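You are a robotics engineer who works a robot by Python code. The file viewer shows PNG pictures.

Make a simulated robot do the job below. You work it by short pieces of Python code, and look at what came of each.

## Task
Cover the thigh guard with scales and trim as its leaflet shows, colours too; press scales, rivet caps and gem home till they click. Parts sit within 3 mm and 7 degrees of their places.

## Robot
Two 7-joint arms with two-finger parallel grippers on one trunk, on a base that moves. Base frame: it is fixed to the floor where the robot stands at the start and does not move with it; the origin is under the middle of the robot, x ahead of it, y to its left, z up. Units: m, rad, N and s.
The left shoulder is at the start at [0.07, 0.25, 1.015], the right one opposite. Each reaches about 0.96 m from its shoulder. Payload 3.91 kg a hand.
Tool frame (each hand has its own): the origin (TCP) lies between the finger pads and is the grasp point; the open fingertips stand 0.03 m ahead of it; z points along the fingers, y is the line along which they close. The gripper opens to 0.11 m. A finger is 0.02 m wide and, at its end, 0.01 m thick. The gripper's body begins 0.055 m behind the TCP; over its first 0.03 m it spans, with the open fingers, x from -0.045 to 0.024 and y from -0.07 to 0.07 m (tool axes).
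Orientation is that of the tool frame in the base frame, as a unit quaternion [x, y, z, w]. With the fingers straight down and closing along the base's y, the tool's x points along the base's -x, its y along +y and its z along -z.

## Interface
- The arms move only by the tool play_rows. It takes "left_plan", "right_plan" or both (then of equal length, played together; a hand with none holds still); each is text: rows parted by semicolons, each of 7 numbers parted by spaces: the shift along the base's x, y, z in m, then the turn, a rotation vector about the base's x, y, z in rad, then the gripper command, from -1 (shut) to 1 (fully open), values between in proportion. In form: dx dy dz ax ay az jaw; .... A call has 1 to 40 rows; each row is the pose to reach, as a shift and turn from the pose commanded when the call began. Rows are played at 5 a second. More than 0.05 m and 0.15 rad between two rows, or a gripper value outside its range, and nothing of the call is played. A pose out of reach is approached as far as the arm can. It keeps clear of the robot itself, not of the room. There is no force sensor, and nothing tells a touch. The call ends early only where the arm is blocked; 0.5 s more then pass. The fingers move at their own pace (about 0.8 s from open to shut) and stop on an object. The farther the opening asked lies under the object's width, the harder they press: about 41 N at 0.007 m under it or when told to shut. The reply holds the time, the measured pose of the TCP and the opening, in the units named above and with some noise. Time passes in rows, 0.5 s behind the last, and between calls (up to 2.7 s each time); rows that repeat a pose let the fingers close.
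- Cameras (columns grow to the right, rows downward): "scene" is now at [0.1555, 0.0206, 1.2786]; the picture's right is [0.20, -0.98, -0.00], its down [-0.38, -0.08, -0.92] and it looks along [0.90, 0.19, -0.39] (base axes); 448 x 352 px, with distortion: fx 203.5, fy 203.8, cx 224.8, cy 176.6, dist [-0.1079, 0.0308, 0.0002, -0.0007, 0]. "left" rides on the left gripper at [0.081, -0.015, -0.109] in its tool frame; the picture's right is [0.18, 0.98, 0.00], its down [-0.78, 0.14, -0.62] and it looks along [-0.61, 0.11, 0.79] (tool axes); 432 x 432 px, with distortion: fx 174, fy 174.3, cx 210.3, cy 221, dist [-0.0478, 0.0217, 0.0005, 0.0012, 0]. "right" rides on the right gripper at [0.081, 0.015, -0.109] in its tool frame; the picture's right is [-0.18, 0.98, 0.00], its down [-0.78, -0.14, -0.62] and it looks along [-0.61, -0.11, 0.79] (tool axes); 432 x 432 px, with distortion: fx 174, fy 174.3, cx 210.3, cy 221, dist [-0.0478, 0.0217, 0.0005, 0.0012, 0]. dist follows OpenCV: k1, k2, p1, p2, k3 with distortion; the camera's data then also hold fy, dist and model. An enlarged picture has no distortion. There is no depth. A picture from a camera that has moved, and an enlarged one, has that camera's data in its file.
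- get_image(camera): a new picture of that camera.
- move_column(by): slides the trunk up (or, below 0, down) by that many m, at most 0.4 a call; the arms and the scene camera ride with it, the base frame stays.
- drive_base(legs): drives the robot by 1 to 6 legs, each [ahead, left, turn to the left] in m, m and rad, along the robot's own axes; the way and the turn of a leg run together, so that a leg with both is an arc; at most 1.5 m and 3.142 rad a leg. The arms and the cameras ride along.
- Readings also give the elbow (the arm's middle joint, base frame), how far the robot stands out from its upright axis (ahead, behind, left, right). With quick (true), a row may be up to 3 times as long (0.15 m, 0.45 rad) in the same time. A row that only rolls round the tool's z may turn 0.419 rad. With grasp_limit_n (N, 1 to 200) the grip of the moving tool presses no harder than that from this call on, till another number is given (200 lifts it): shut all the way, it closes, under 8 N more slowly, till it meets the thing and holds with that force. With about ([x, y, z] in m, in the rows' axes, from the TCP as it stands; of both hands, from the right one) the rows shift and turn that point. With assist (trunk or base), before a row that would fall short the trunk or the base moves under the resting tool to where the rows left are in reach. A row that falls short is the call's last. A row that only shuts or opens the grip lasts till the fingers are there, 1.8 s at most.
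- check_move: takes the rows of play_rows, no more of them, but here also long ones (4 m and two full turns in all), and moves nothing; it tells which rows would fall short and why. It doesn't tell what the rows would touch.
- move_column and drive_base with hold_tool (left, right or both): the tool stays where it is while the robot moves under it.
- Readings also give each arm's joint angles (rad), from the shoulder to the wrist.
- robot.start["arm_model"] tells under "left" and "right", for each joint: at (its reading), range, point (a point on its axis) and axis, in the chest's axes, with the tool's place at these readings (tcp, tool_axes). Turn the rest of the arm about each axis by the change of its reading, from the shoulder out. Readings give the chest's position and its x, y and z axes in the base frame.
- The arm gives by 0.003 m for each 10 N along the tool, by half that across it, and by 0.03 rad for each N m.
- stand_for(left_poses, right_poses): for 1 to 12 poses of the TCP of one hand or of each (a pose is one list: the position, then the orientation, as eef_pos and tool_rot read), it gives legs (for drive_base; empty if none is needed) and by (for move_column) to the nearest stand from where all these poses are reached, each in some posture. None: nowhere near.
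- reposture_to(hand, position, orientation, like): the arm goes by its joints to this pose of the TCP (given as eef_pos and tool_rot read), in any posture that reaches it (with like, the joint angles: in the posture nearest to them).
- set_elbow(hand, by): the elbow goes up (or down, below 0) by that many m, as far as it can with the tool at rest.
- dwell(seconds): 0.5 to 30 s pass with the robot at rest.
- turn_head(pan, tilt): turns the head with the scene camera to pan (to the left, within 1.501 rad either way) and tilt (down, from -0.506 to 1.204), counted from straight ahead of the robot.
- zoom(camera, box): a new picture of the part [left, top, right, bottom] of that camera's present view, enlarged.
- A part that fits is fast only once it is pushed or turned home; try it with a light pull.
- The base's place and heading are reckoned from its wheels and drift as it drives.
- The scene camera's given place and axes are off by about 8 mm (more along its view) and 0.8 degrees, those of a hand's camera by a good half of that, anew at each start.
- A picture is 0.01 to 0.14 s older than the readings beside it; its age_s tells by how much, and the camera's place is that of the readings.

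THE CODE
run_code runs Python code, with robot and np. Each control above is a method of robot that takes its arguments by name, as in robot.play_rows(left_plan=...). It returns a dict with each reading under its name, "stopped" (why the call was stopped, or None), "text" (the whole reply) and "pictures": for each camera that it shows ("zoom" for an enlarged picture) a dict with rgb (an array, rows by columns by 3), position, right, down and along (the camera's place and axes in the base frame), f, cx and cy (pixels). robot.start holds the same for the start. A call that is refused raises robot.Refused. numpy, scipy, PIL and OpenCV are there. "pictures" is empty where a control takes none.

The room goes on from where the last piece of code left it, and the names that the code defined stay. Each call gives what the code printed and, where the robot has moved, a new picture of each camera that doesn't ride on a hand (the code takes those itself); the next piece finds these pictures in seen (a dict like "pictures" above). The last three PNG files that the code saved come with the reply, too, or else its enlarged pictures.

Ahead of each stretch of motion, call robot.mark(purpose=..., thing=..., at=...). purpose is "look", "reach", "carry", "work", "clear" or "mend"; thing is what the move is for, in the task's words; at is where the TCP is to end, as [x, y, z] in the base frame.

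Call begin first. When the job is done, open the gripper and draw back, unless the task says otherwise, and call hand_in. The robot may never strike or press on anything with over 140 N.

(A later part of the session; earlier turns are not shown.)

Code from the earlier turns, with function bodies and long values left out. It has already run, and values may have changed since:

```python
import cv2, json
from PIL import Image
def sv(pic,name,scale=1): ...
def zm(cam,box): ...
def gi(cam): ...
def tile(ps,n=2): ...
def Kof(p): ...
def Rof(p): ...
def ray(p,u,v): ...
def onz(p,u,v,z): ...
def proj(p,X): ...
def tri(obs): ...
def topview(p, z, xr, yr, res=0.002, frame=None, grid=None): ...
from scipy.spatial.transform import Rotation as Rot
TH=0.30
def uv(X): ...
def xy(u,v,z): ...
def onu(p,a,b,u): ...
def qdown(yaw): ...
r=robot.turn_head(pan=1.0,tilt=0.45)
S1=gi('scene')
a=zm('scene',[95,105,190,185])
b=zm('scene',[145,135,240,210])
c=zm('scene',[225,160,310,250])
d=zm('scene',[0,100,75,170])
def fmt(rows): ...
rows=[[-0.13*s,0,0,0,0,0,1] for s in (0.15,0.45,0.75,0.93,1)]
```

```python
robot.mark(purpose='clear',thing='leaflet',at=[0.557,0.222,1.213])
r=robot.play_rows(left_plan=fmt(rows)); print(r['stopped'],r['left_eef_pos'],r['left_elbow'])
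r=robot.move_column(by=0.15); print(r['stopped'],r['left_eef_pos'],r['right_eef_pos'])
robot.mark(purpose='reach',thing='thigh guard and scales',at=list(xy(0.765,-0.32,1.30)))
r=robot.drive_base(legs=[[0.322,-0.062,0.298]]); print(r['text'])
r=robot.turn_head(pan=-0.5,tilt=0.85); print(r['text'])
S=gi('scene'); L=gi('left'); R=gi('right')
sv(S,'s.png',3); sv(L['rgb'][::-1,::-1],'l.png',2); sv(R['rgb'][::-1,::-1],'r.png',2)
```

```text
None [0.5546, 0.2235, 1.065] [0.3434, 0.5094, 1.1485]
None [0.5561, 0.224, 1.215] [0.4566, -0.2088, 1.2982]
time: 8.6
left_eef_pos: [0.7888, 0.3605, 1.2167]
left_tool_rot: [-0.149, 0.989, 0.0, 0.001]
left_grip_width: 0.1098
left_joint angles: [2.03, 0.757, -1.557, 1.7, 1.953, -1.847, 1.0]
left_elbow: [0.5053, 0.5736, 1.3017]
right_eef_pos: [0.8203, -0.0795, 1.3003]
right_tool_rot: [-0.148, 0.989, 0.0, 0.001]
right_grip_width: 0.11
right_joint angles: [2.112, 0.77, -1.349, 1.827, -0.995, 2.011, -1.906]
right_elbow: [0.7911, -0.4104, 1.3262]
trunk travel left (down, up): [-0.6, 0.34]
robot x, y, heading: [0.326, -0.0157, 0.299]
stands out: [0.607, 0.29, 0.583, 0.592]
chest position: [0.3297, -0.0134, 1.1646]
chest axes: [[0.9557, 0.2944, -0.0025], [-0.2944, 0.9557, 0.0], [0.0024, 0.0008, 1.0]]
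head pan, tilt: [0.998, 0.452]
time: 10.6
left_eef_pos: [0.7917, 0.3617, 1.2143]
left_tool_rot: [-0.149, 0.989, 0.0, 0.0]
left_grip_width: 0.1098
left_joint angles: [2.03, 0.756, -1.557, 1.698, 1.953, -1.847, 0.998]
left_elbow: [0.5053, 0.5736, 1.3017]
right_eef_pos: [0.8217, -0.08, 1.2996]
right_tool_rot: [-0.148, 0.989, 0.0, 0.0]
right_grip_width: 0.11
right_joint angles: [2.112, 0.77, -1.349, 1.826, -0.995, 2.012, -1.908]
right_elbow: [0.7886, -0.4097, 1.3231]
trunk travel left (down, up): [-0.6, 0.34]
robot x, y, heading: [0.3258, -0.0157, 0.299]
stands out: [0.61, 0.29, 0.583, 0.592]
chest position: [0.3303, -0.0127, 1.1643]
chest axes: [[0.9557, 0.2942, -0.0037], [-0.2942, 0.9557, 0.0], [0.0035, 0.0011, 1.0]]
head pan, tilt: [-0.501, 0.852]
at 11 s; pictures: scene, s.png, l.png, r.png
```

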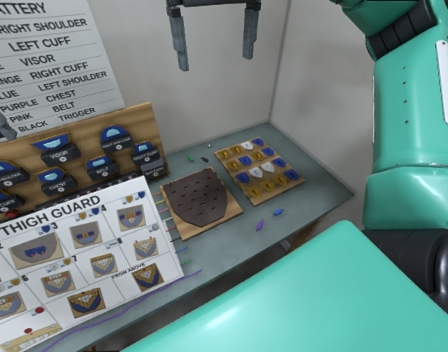

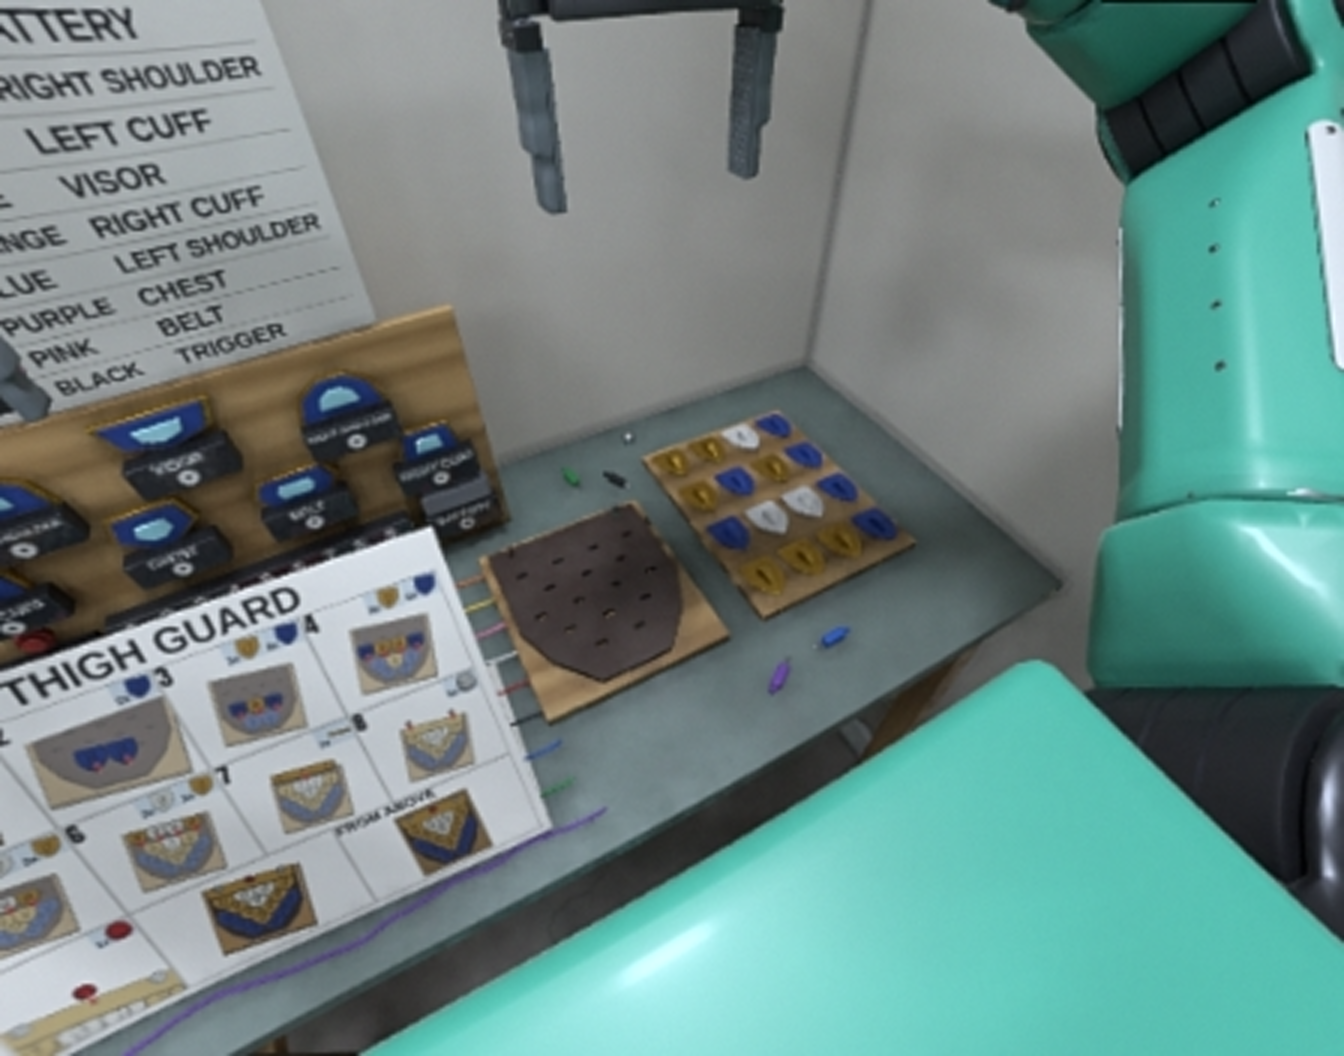

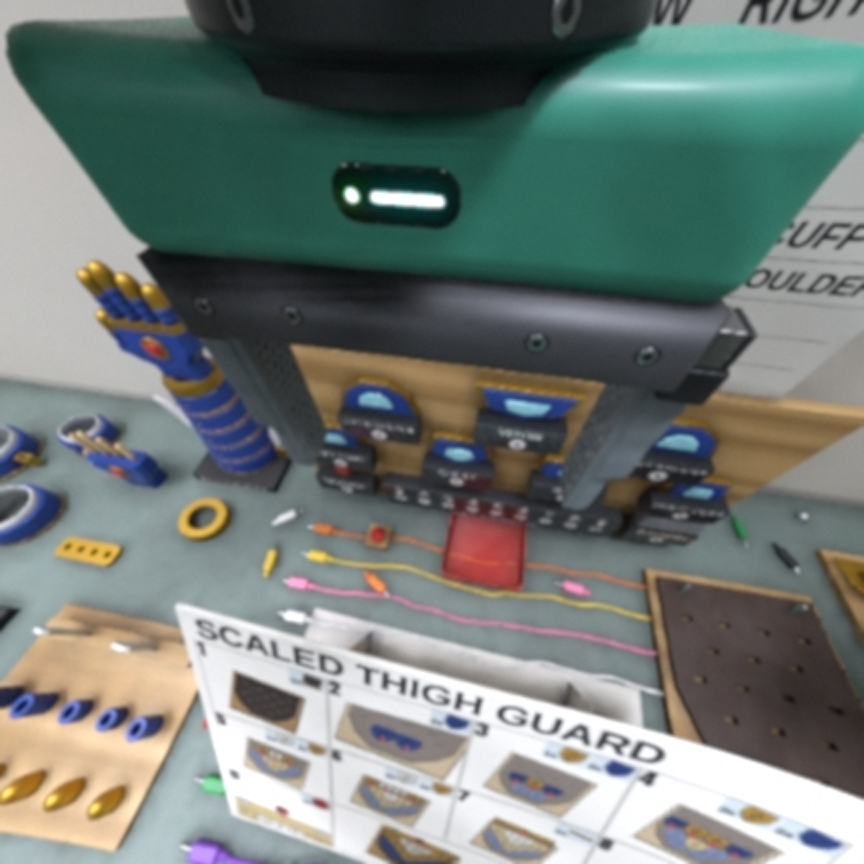

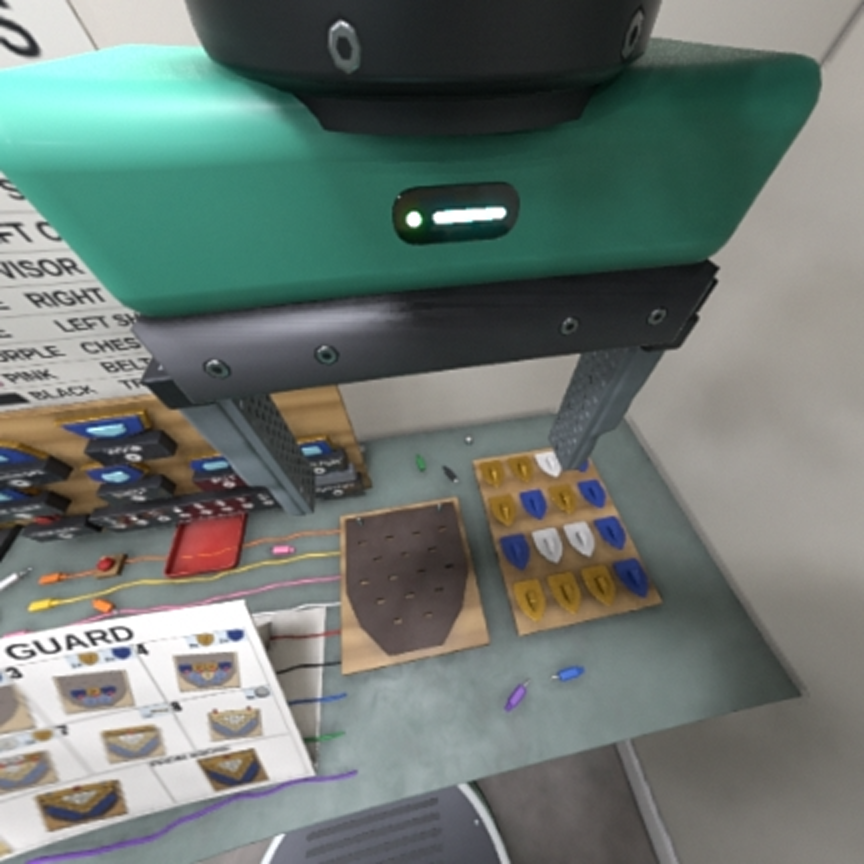

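```python
def zr(cam,box):
    # box given in the 180-degree turned picture (432 px)
    l,t,r_,b=box
    return zm(cam,[432-r_,432-b,432-l,432-t])
def flip(p): return np.ascontiguousarray(np.asarray(p['rgb'])[::-1,::-1])
a=zr('left',[120,225,220,325]); b=zr('left',[210,225,330,345]); c=zr('left',[0,190,130,320]); d=zr('left',[0,280,150,430])
sv(tile([flip(x) for x in (a,b,c,d)]),'a.png',1.5)
a=zr('right',[195,200,270,275]); b=zr('right',[100,230,190,320]); c=zr('right',[160,235,260,345]); d=zr('right',[230,215,340,325])
sv(tile([flip(x) for x in (a,b,c,d)]),'b.png',1.5)
```

```text
at 11 s; pictures: a.png, b.png
```

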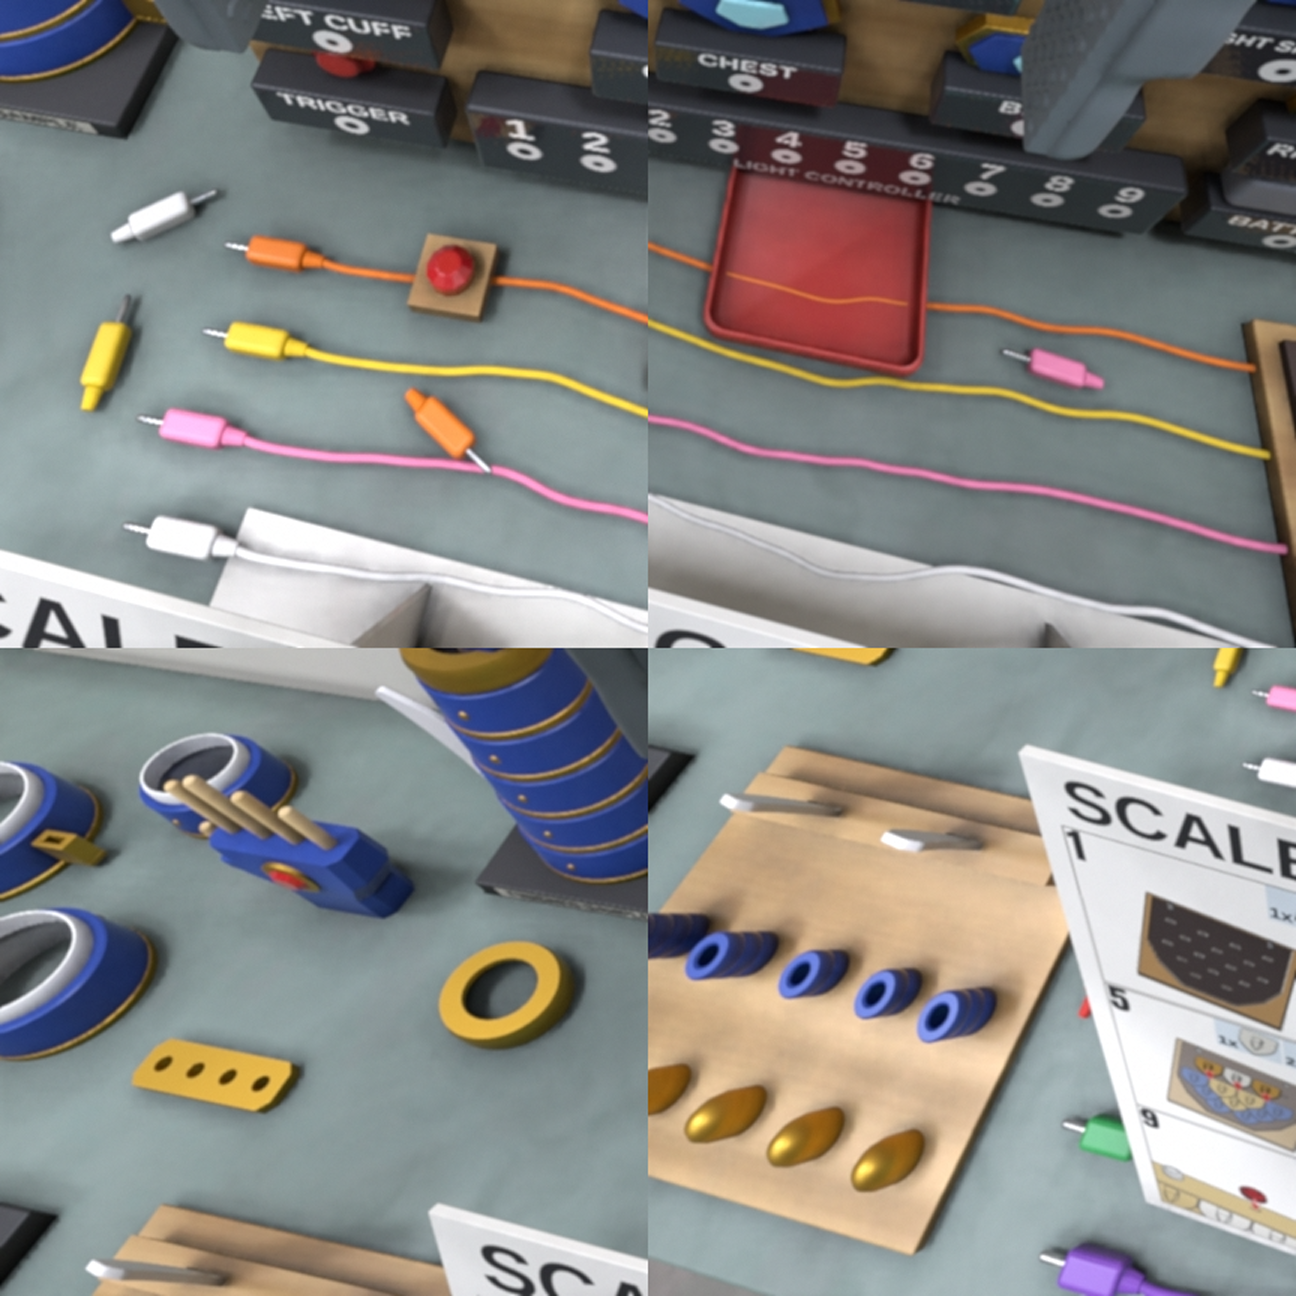

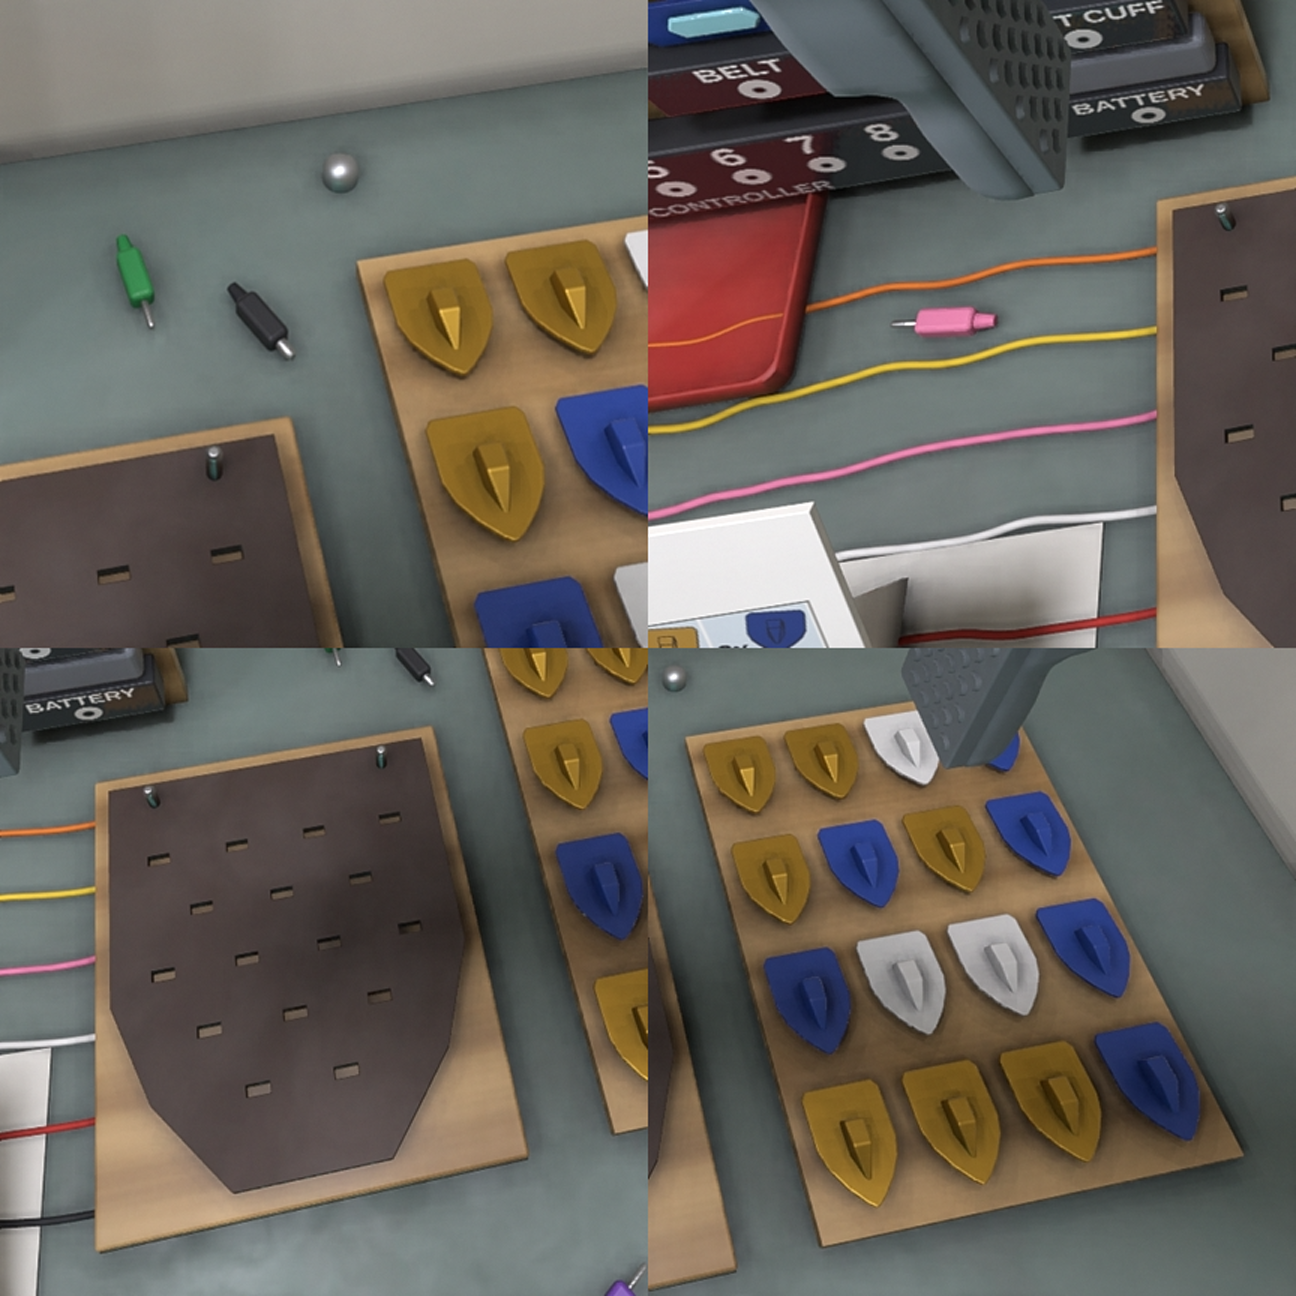

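```python
FR=((0,0),TH)
tl=topview(L,0.785,(0.5,1.2),(-0.85,1.3),0.0016,frame=FR,grid=0.1)
tr=topview(R,0.785,(0.5,1.2),(-0.85,1.3),0.0016,frame=FR,grid=0.1)
ts=topview(S1,0.785,(0.5,1.2),(-0.05,2.1),0.0016,frame=FR,grid=0.1)
sv(np.vstack([tl,tr,ts]),'a.png')
sv(S1['rgb'][215:352,200:320],'b.png',6)
```

```text
at 11 s; pictures: a.png, b.png
```

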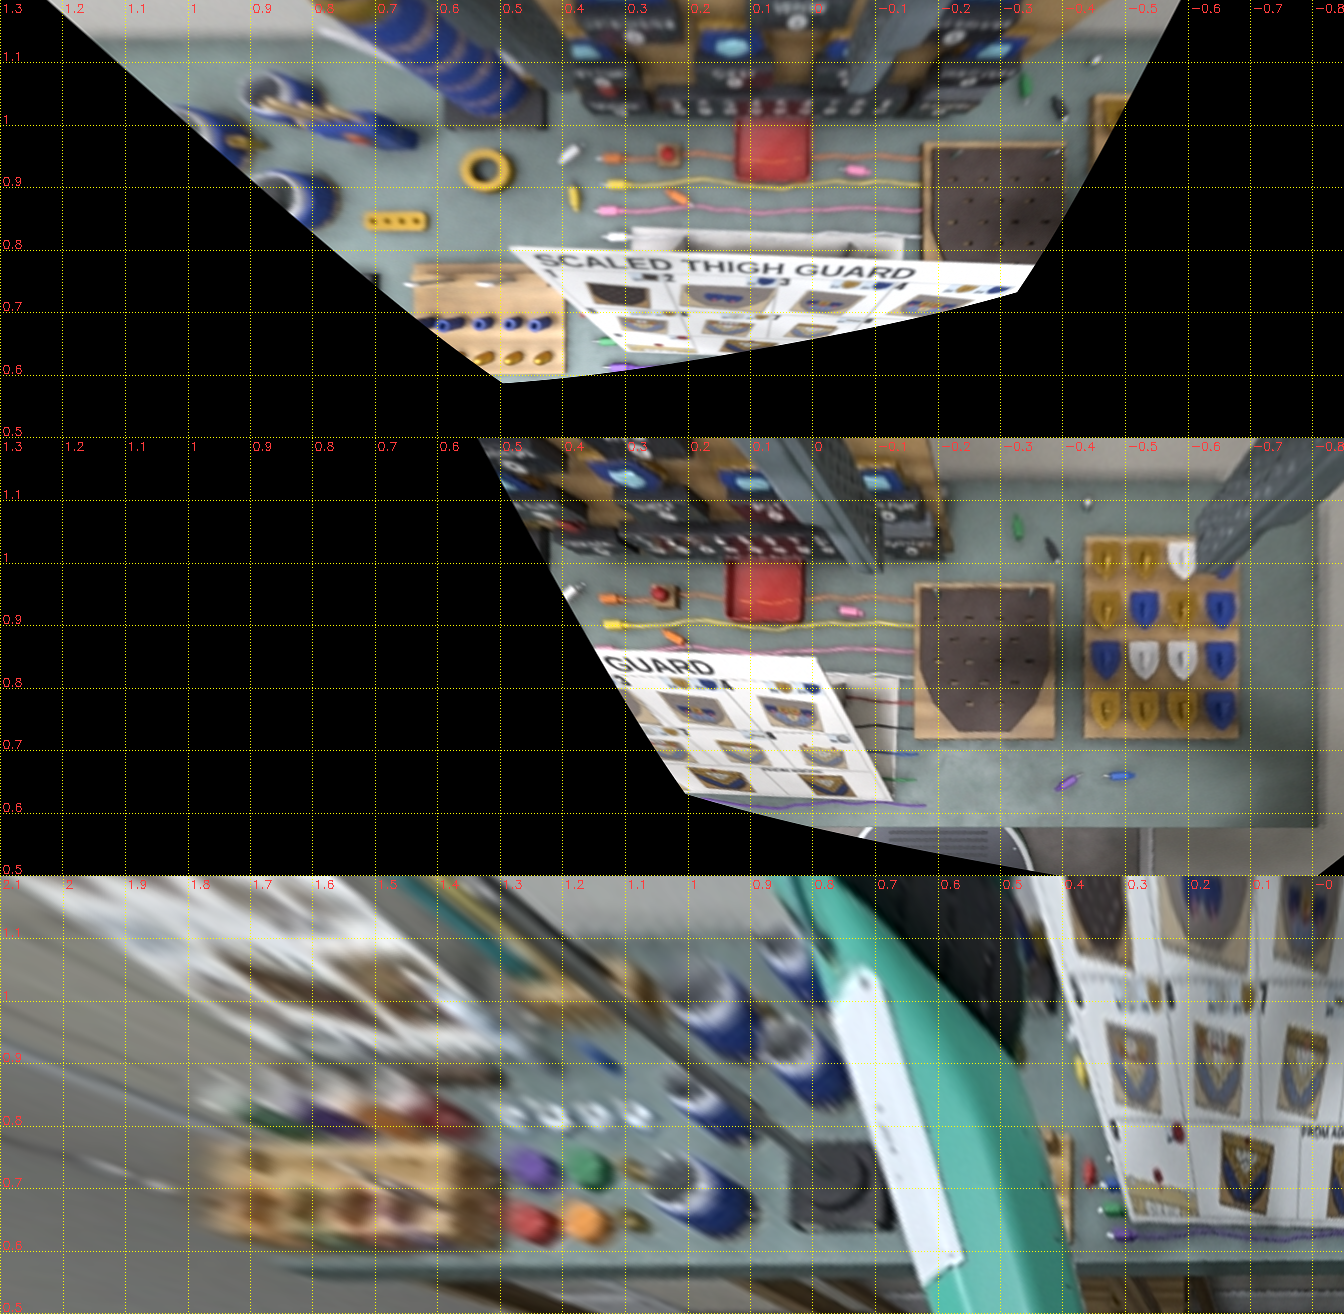

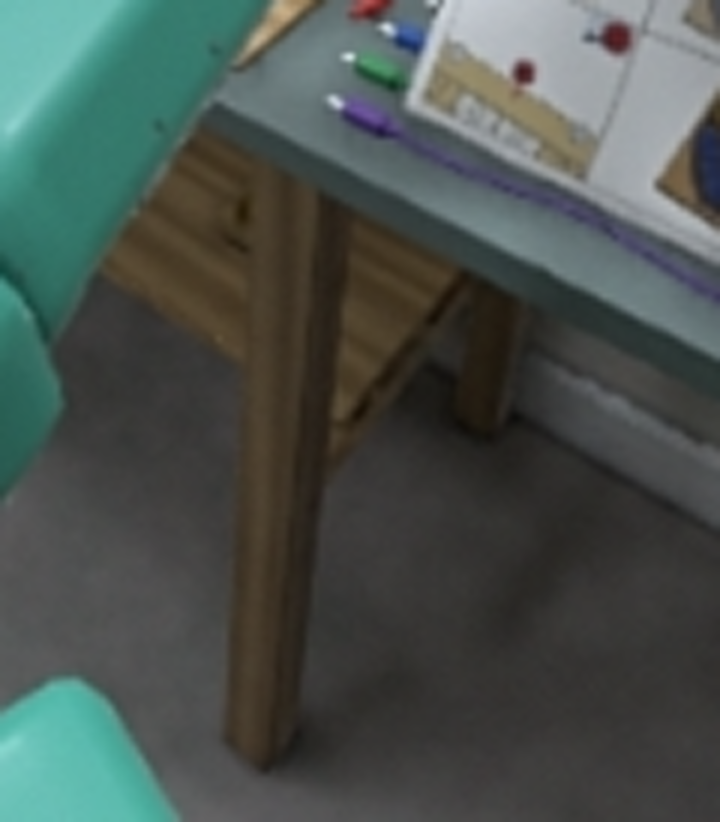

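```python
import os
print(os.listdir('.'))
S0=robot.start['pictures']['scene']
sv(S0['rgb'][265:352,0:170],'a.png',7)
for z in (0.25,0.35,0.45):
    print(z,uv(onz(S1,200+238/6,215+220/6,z)),uv(onz(S1,200+335/6,215+450/6,z)), uv(onz(S0,397/3,968/3,z)))
print(uv(tri([(S1,200+335/6,215+455/6),(S0,397/3,968/3)])[0]))
a=zr('left',[0,170,110,280]); b=zr('left',[320,240,432,352]); c=zr('right',[0,240,100,340]); d=zr('right',[110,290,200,400])
sv(tile([flip(x) for x in (a,b,c,d)]),'b.png',1.5)
```

```text
['now.json', '.link', 'r.png', 'leaf.png', '.new', 'a.png', '.mark', 's.png', '.shown', 'l.png', 'printed.txt', 'pics', 'b.png']
0.25 [0.9353 0.5997 0.25  ] [0.7666 0.3655 0.25  ] [0.7817 0.374  0.25  ]
0.35 [0.8566 0.5458 0.35  ] [0.7044 0.3345 0.35  ] [0.7207 0.3351 0.35  ]
0.45 [0.778  0.4919 0.45  ] [0.6422 0.3035 0.45  ] [0.6598 0.2962 0.45  ]
[0.7227 0.3402 0.3305]
at 11 s; pictures: a.png, b.png
```

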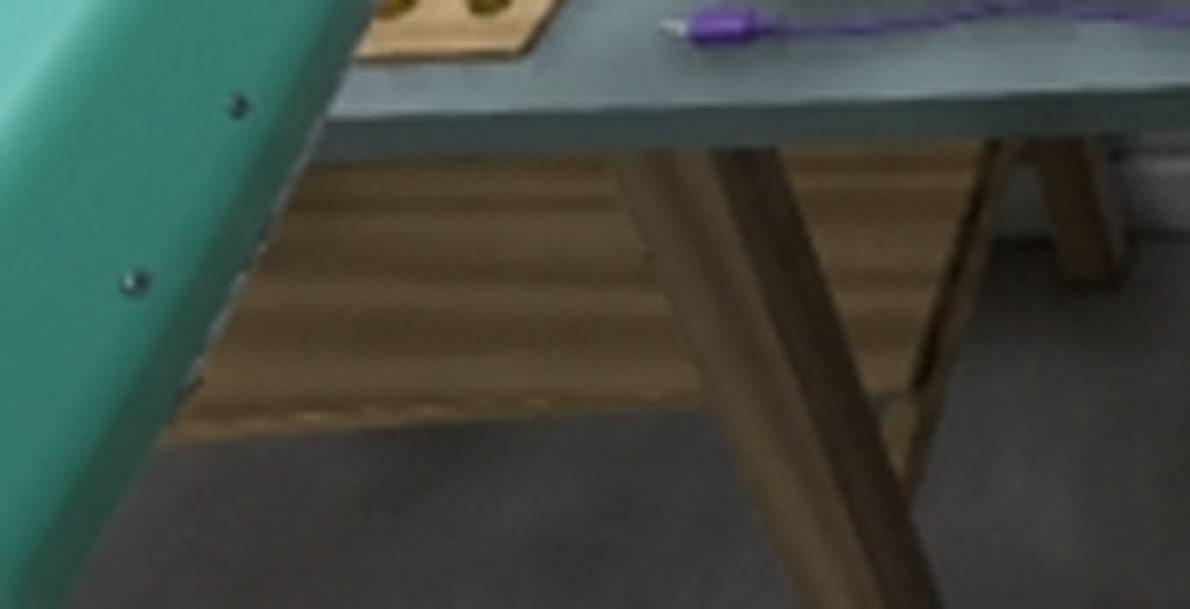

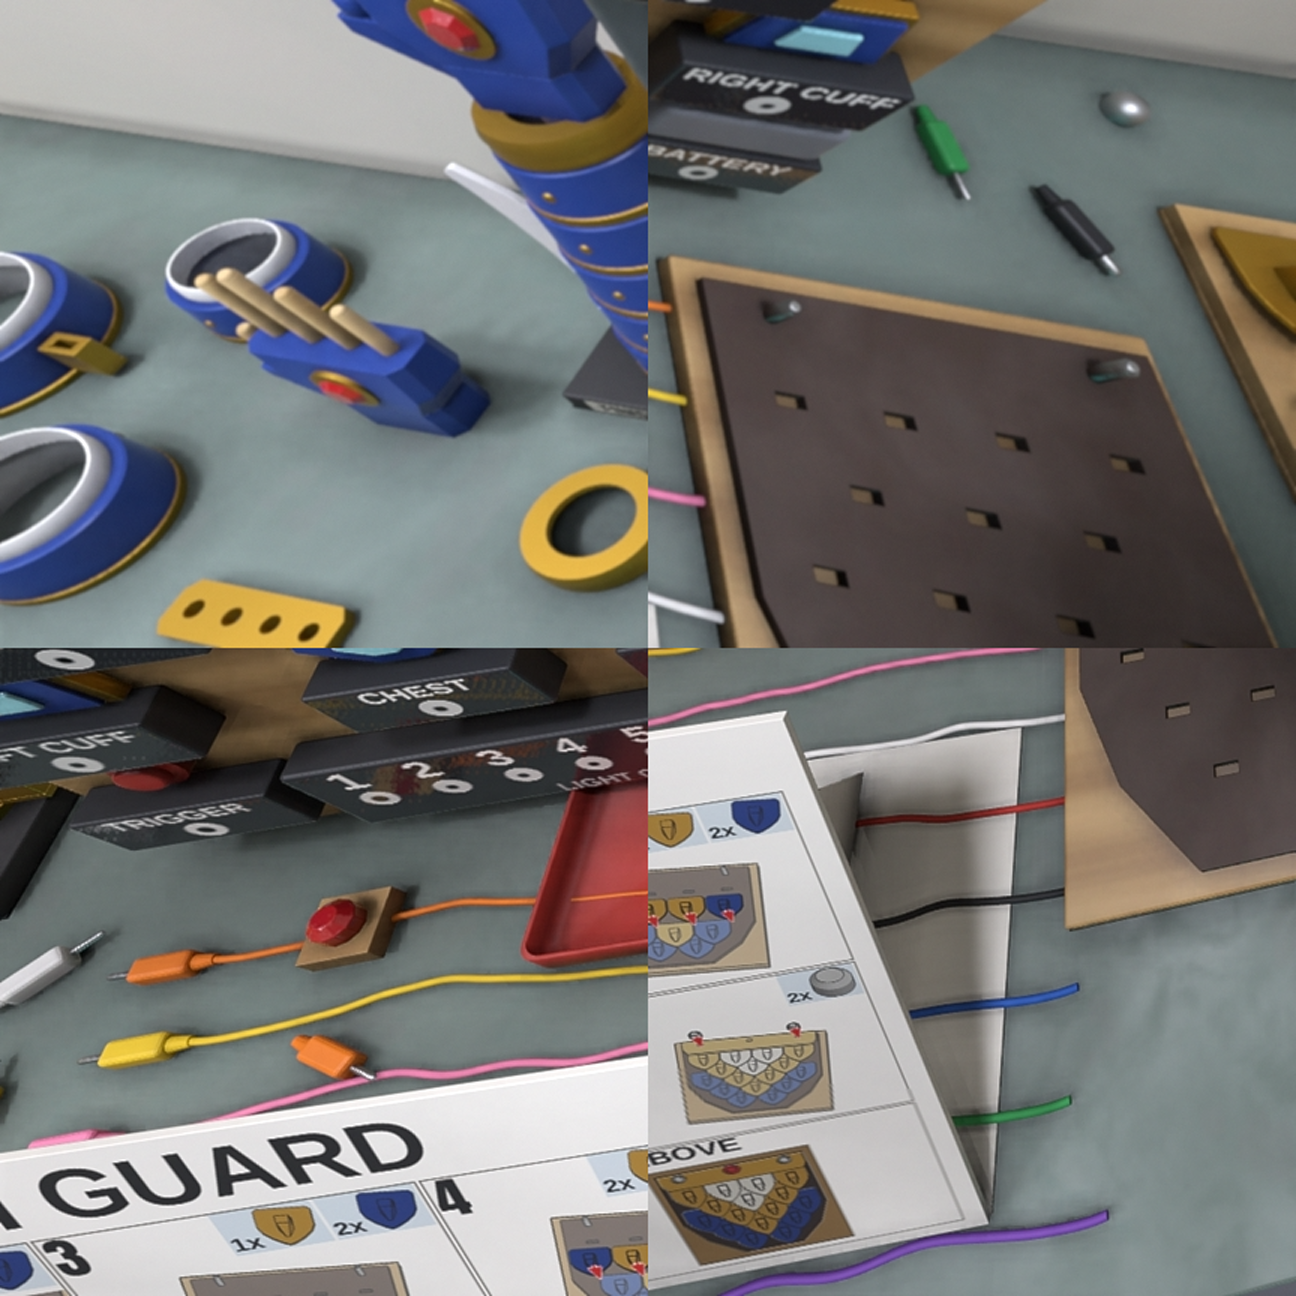

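```python
print(sorted(os.listdir('pics')))
```

```text
['000_left.json', '000_left.png', '000_right.json', '000_right.png', '000_scene.json', '000_scene.png', '001_scene.json', '001_scene.png', '002_zoom.json', '002_zoom.png', '003_zoom.json', '003_zoom.png', '004_zoom.json', '004_zoom.png', '005_zoom.json', '005_zoom.png', '006_zoom.json', '006_zoom.png', '007_zoom.json', '007_zoom.png', '008_zoom.json', '008_zoom.png', '009_left.json', '009_left.png', '010_right.json', '010_right.png', '011_zoom.json', '011_zoom.png', '012_zoom.json', '012_zoom.png', '013_zoom.json', '013_zoom.png', '014_zoom.json', '014_zoom.png', '015_scene.json', '015_scene.png', '016_zoom.json', '016_zoom.png', '017_zoom.json', '017_zoom.png', '019_scene.json', '019_scene.png', '021_scene.json', '021_scene.png', '022_scene.json', '022_scene.png', '023_zoom.json', '023_zoom.png', '024_zoom.json', '024_zoom.png', '025_zoom.json', '025_zoom.png', '026_zoom.json', '026_zoom.png', '028_scene.json', '028_scene.png', '033_scene.json', '033_scene.png', '034_left.json', '034_left.png', '035_right.json', '035_right.png', '036_scene.json', '036_scene.png', '037_zoom.json', '037_zoom.png', '038_zoom.json', '038_zoom.png', '039_zoom.json', '039_zoom.png', '040_zoom.json', '040_zoom.png', '041_zoom.json', '041_zoom.png', '042_zoom.json', '042_zoom.png', '043_zoom.json', '043_zoom.png', '044_zoom.json', '044_zoom.png', '045_zoom.json', '045_zoom.png', '046_zoom.json', '046_zoom.png', '047_zoom.json', '047_zoom.png', '048_zoom.json', '048_zoom.png']
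at 11 s; pictures: none, as the robot has not moved
```

```python
im=np.array(Image.open('pics/025_zoom.png').convert('RGB'))
sv(np.clip(im[280:352,70:220].astype(float)*2.5,0,255),'a.png',7)
sv(np.clip(S1['rgb'][225:280,220:285].astype(float)*2,0,255),'b.png',14)
```

```text
at 11 s; pictures: a.png, b.png
```

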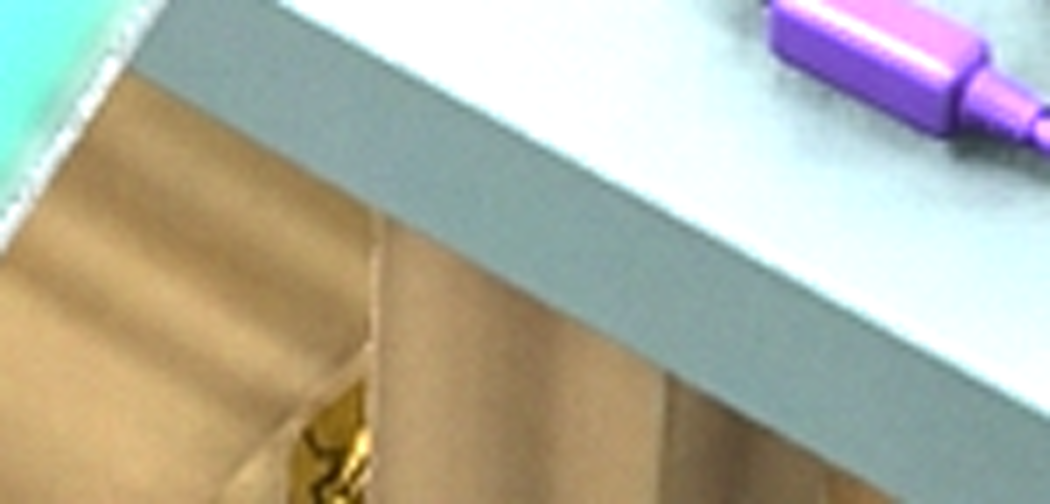

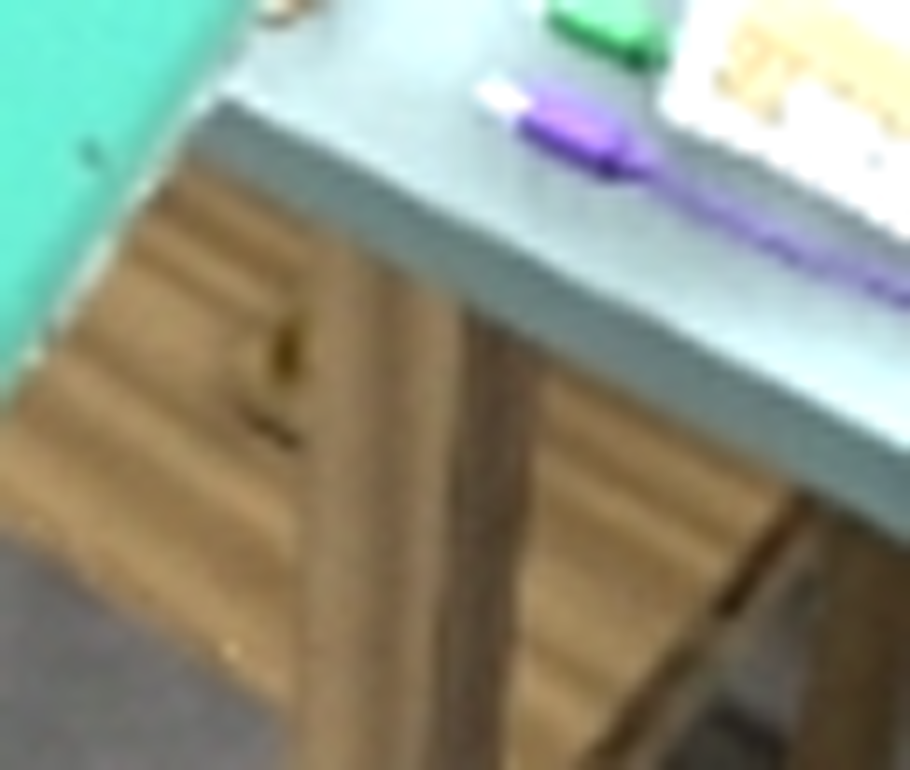

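```python
TOOLS={}
def state():
    r=robot.get_image(camera='right'); return r
def pose_of(r,hand='right'):
    return np.array(r[hand+'_eef_pos'],float),Rot.from_quat(r[hand+'_tool_rot'])
r=robot.zoom(camera='right',box=[180,100,252,172]); print(r.keys()); print(r['text']); print({k:v for k,v in r['pictures']['zoom'].items() if k!='rgb'})
r=state(); print(r.keys()); print(r['text']); print({k:v for k,v in r['pictures']['right'].items() if k!='rgb'})
print(open('pics/034_left.json').read())
print(open('pics/048_zoom.json').read())
a=zm('scene',[210,130,285,189]); b=zm('scene',[235,155,310,214]); c=zm('scene',[155,160,230,219]); d=zm('scene',[170,185,245,244])
sv(tile([a,b,c,d]),'a.png',1.5)
```

```text
dict_keys(['stopped', 'text', '5.82 times; it has an f, cx and cy of its own', 'pictures'])
5.82 times; it has an f, cx and cy of its own
{'position': array([ 0.7399, -0.0908,  1.4087]), 'right': array([-0.1186,  0.993 ,  0.001 ]), 'down': array([0.7836, 0.0929, 0.6142]), 'along': array([ 0.6099,  0.0737, -0.7891]), 'f': 1012.3, 'cx': 182.5, 'cy': 717.5, 'age_s': 0.065}
dict_keys(['stopped', 'text', 'taken', 'pictures'])
taken
{'position': array([ 0.7399, -0.0908,  1.4087]), 'right': array([-0.1186,  0.993 ,  0.001 ]), 'down': array([0.7836, 0.0929, 0.6142]), 'along': array([ 0.6099,  0.0737, -0.7891]), 'f': 174.0, 'cx': 210.3, 'cy': 221.0, 'fy': 174.3, 'dist': array([-0.0478,  0.0217,  0.0005,  0.0012,  0.    ]), 'model': 'radial', 'age_s': 0.065}
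{"position": [0.719, 0.3246, 1.3246], "right": [-0.4605, 0.8876, 0.0015], "down": [0.7015, 0.3629, 0.6133], "along": [0.5439, 0.2835, -0.7899], "f": 174.0, "cx": 210.3, "cy": 221.0, "fy": 174.3, "dist": [-0.0478, 0.0217, 0.0005, 0.0012, 0], "model": "radial", "age_s": 0.072}
{"position": [0.7399, -0.0908, 1.4087], "right": [-0.1186, 0.993, 0.001], "down": [0.7836, 0.0929, 0.6142], "along": [0.6099, 0.0737, -0.7891], "f": 657.5, "cx": -41.6, "cy": 733.0, "age_s": 0.065}
at 11 s; pictures: a.png
```

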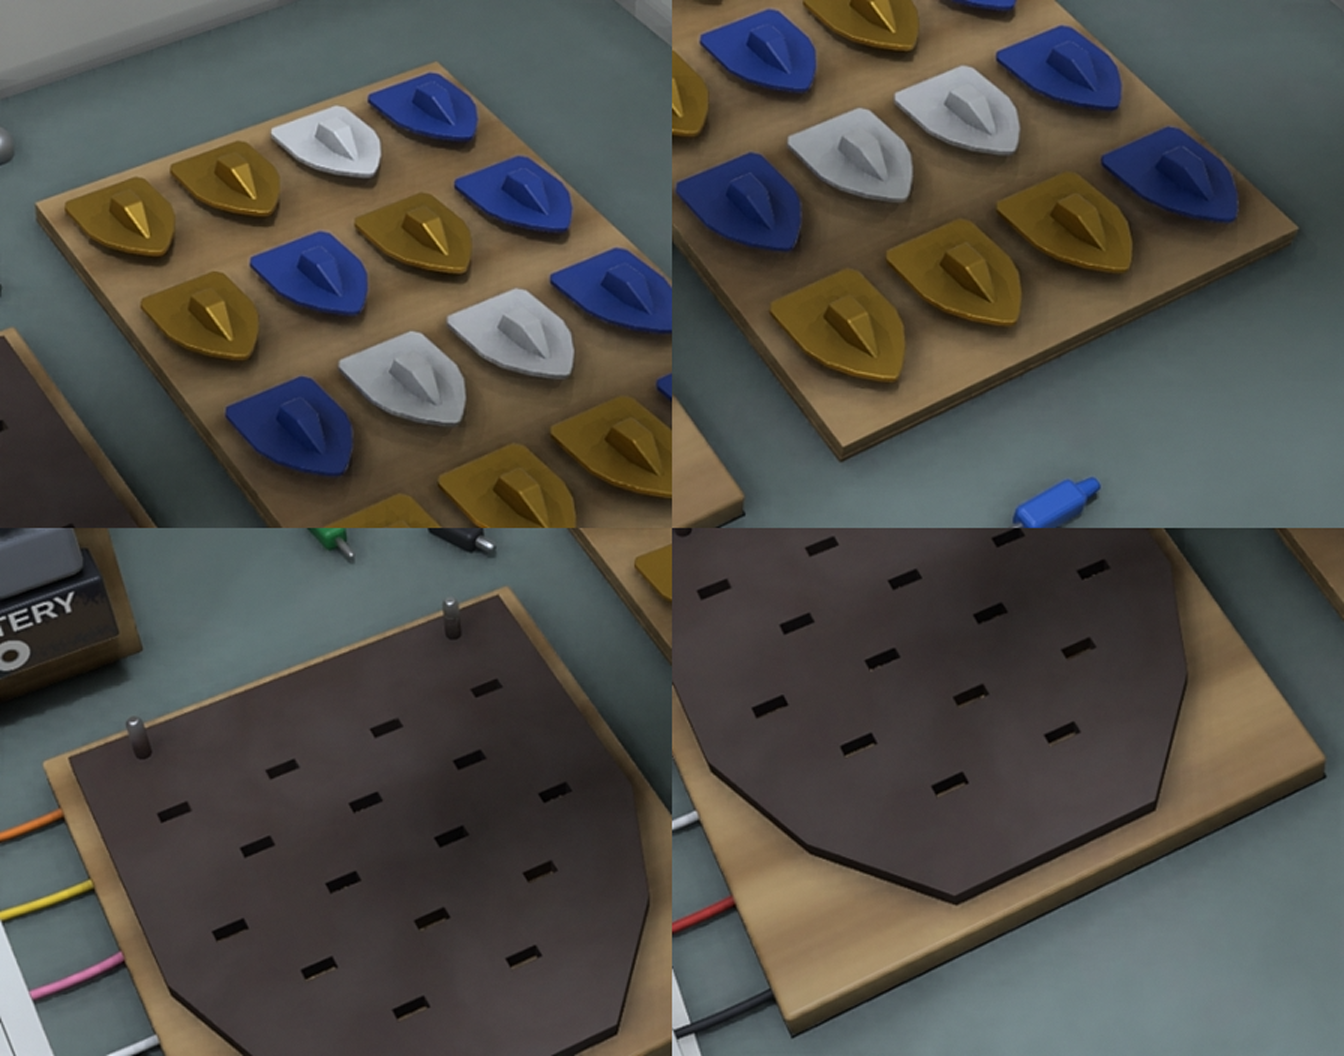

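```python
def bigbox(cam,box,F=1000.,step=None):
    base=gi(cam); H,W=base['rgb'].shape[:2]
    l,t,r_,b=box; l=max(l,0);t=max(t,0);r_=min(r_,W);b=min(b,H)
    tw=W*base['f']/F; th=H*base['f']/F
    nx=max(1,int(np.ceil((r_-l-tw)/(tw*0.85)))+1); ny=max(1,int(np.ceil((b-t-th)/(th*0.85)))+1)
    xs=np.linspace(l,r_-tw,nx) if nx>1 else [np.clip((l+r_-tw)/2,0,W-tw)]
    ys=np.linspace(t,b-th,ny) if ny>1 else [np.clip((t+b-th)/2,0,H-th)]
    zs=[zm(cam,[x,y,x+tw,y+th]) for y in ys for x in xs]
    ex=np.array([[(0-z['cx'])/z['f'],(0-z['cy'])/z['f'],(z['rgb'].shape[1]-1-z['cx'])/z['f'],(z['rgb'].shape[0]-1-z['cy'])/z['f']] for z in zs])
    x0,y0=ex[:,0].min(),ex[:,1].min(); x1,y1=ex[:,2].max(),ex[:,3].max()
    w=int((x1-x0)*F); h=int((y1-y0)*F); cx=-x0*F; cy=-y0*F
    acc=np.zeros((h,w,3),np.float32); ws=np.zeros((h,w),np.float32)
    for z in zs:
        s=F/z['f']; M=np.array([[s,0,cx-s*z['cx']],[0,s,cy-s*z['cy']]])
        hh,ww=z['rgb'].shape[:2]
        wt=np.minimum.outer(np.minimum(np.arange(hh)+1,hh-np.arange(hh)),np.minimum(np.arange(ww)+1,ww-np.arange(ww))).astype(np.float32)**2
        im=cv2.warpAffine(np.asarray(z['rgb']).astype(np.float32),M,(w,h),flags=cv2.INTER_CUBIC,borderMode=cv2.BORDER_REPLICATE)
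        wt=cv2.warpAffine(wt,M,(w,h))
        acc+=im*wt[...,None]; ws+=wt
    out=dict(rgb=np.clip(acc/np.maximum(ws,1e-6)[...,None],0,255).astype(np.uint8),f=F,cx=cx,cy=cy)
    for k in('position','right','down','along'): out[k]=np.array(base[k])
    out['base']=base
    return out
def big(cam,P,F=1000.,pad=3):
    base=gi(cam); q=proj(base,P)
    return bigbox(cam,[q[:,0].min()-pad,q[:,1].min()-pad,q[:,0].max()+pad,q[:,1].max()+pad],F)
def rect(u0,u1,v0,v1,z): return [xy(a,b,z) for a in(u0,u1) for b in(v0,v1)]
import time; t0=time.time()
R0=big('right',rect(0.71,1.12,-0.70,-0.15,0.80)); R0['tcp']=(np.array([0.8217,-0.08,1.2996]))
SB=big('scene',rect(0.71,1.12,-0.70,-0.15,0.80),F=1200)
print(time.time()-t0,R0['rgb'].shape,SB['rgb'].shape)
sv(topview(R0,0.80,(0.70,1.12),(-0.72,-0.14),0.00045,frame=FR,grid=0.05),'a.png')
sv(topview(SB,0.80,(0.70,1.12),(-0.72,-0.14),0.00045,frame=FR,grid=0.05),'b.png')
```

```text
20.052806854248047 (848, 1074, 3) (778, 1067, 3)
at 11 s; pictures: a.png, b.png
```

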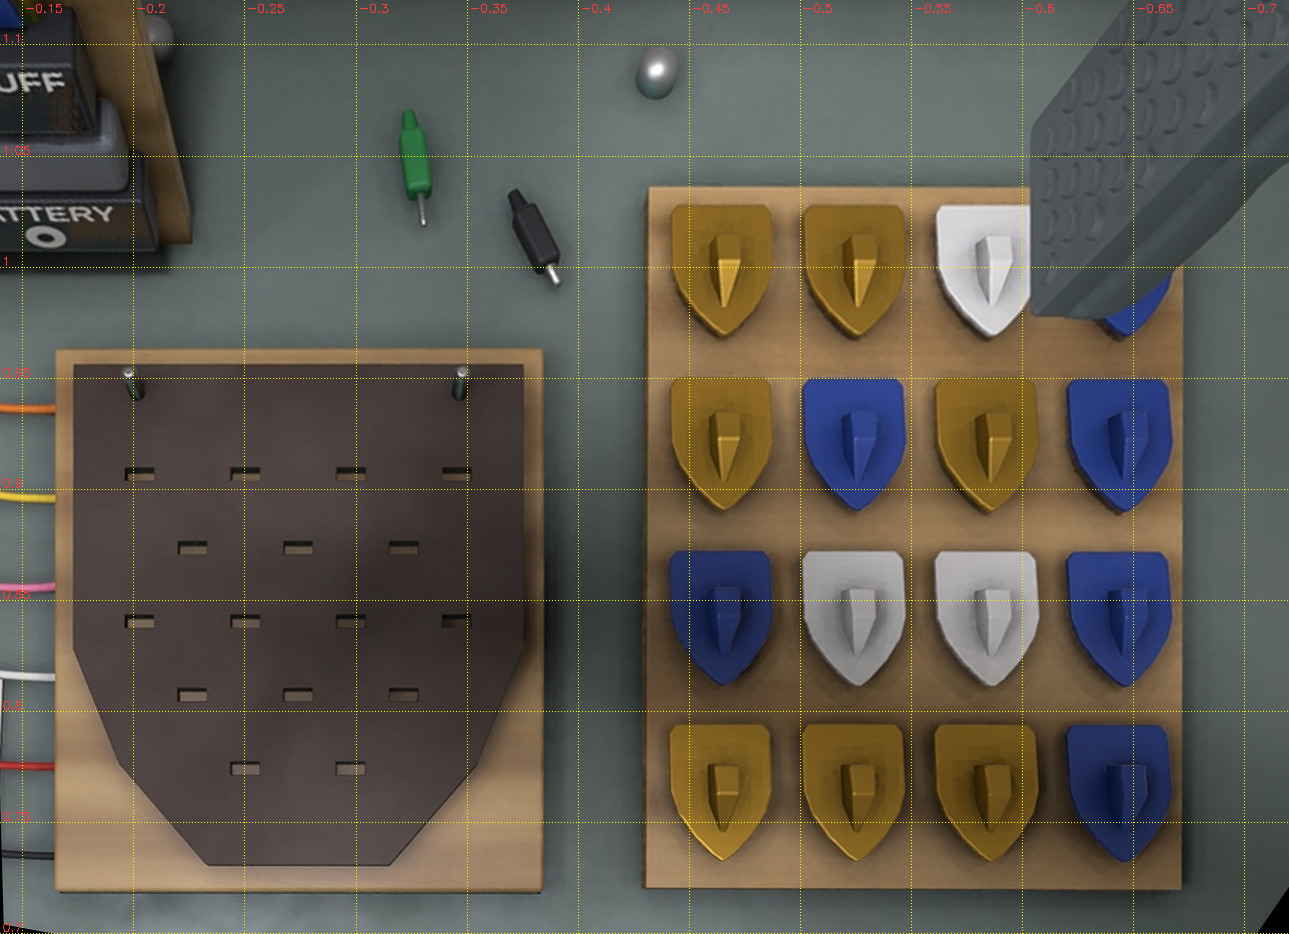

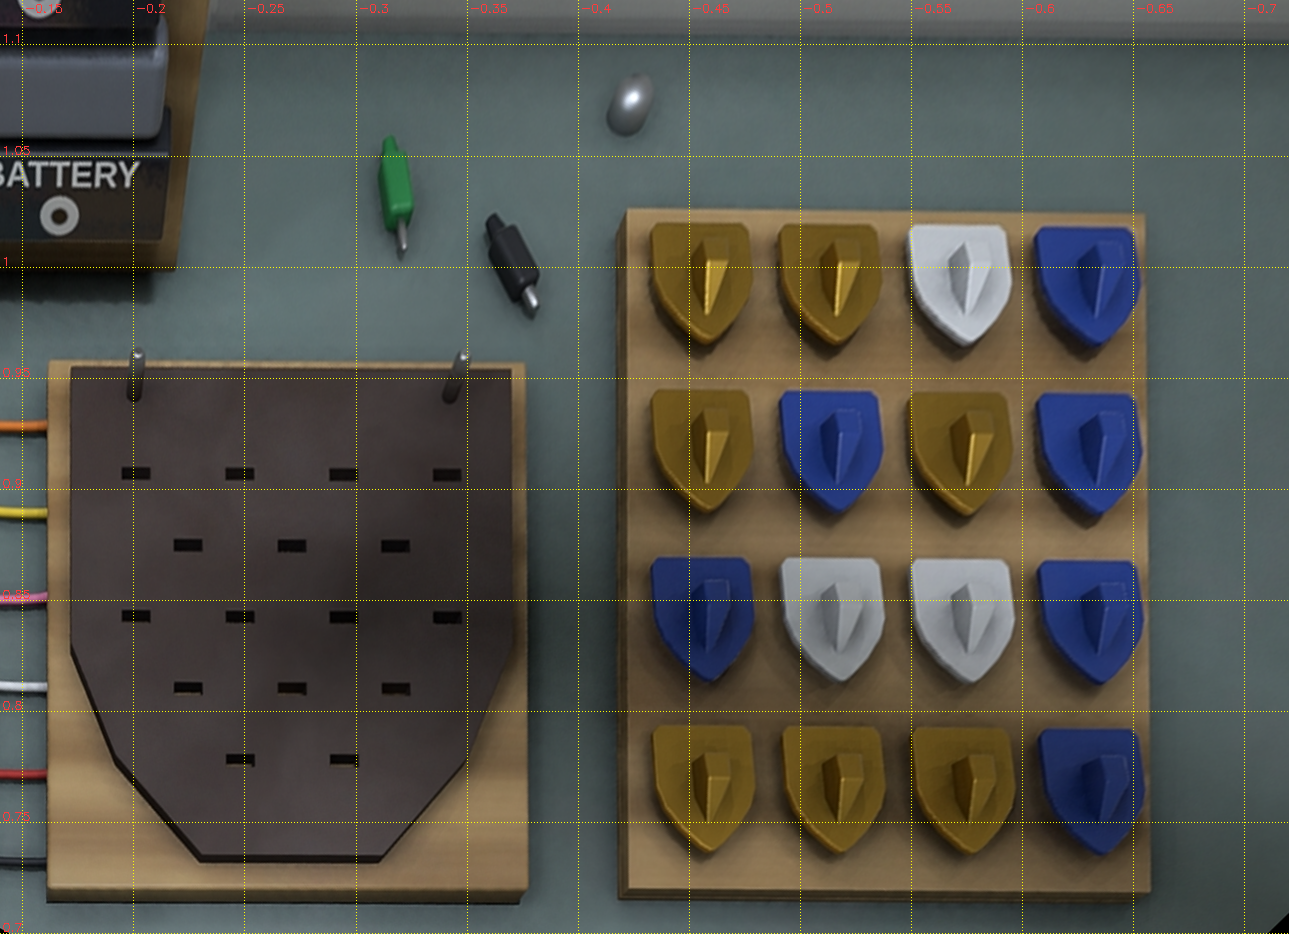

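```python
CUR=dict(p=np.array([0.8217,-0.08,1.2996]),R=Rot.from_quat([-0.148,0.989,0,0]))
def toolpts(P,p=None,R_=None):
    return CUR['p']+CUR['R'].apply(P)
FA=[big('right',toolpts([[x,s*y,z] for x in(-.012,.012) for y in(.053,.066) for z in(0.005,.032)])) for s in(-1,1)]
def draw(p,P,sc=1,col=(255,0,0),im=None,fl=True):
    im=cv2.resize(np.asarray(p['rgb']),None,fx=sc,fy=sc,interpolation=cv2.INTER_CUBIC) if im is None else im
    for q in proj(p,P):
        q=(q+0.5)*sc-0.5
        cv2.drawMarker(im,(int(round(q[0])),int(round(q[1]))),col,cv2.MARKER_CROSS,9,1)
    return im
ims=[draw(f_,toolpts([[x,s*.055,z] for x in(-.01,.01) for z in(0,.03)]),1.5) for f_,s in zip(FA,(-1,1))]
print([i.shape for i in ims])
sv(tile(ims),'a.png')
print(uv(CUR['p']))
```

```text
[(663, 663, 3), (663, 663, 3)]
[ 0.7614 -0.3193  1.2996]
at 11 s; pictures: a.png
```

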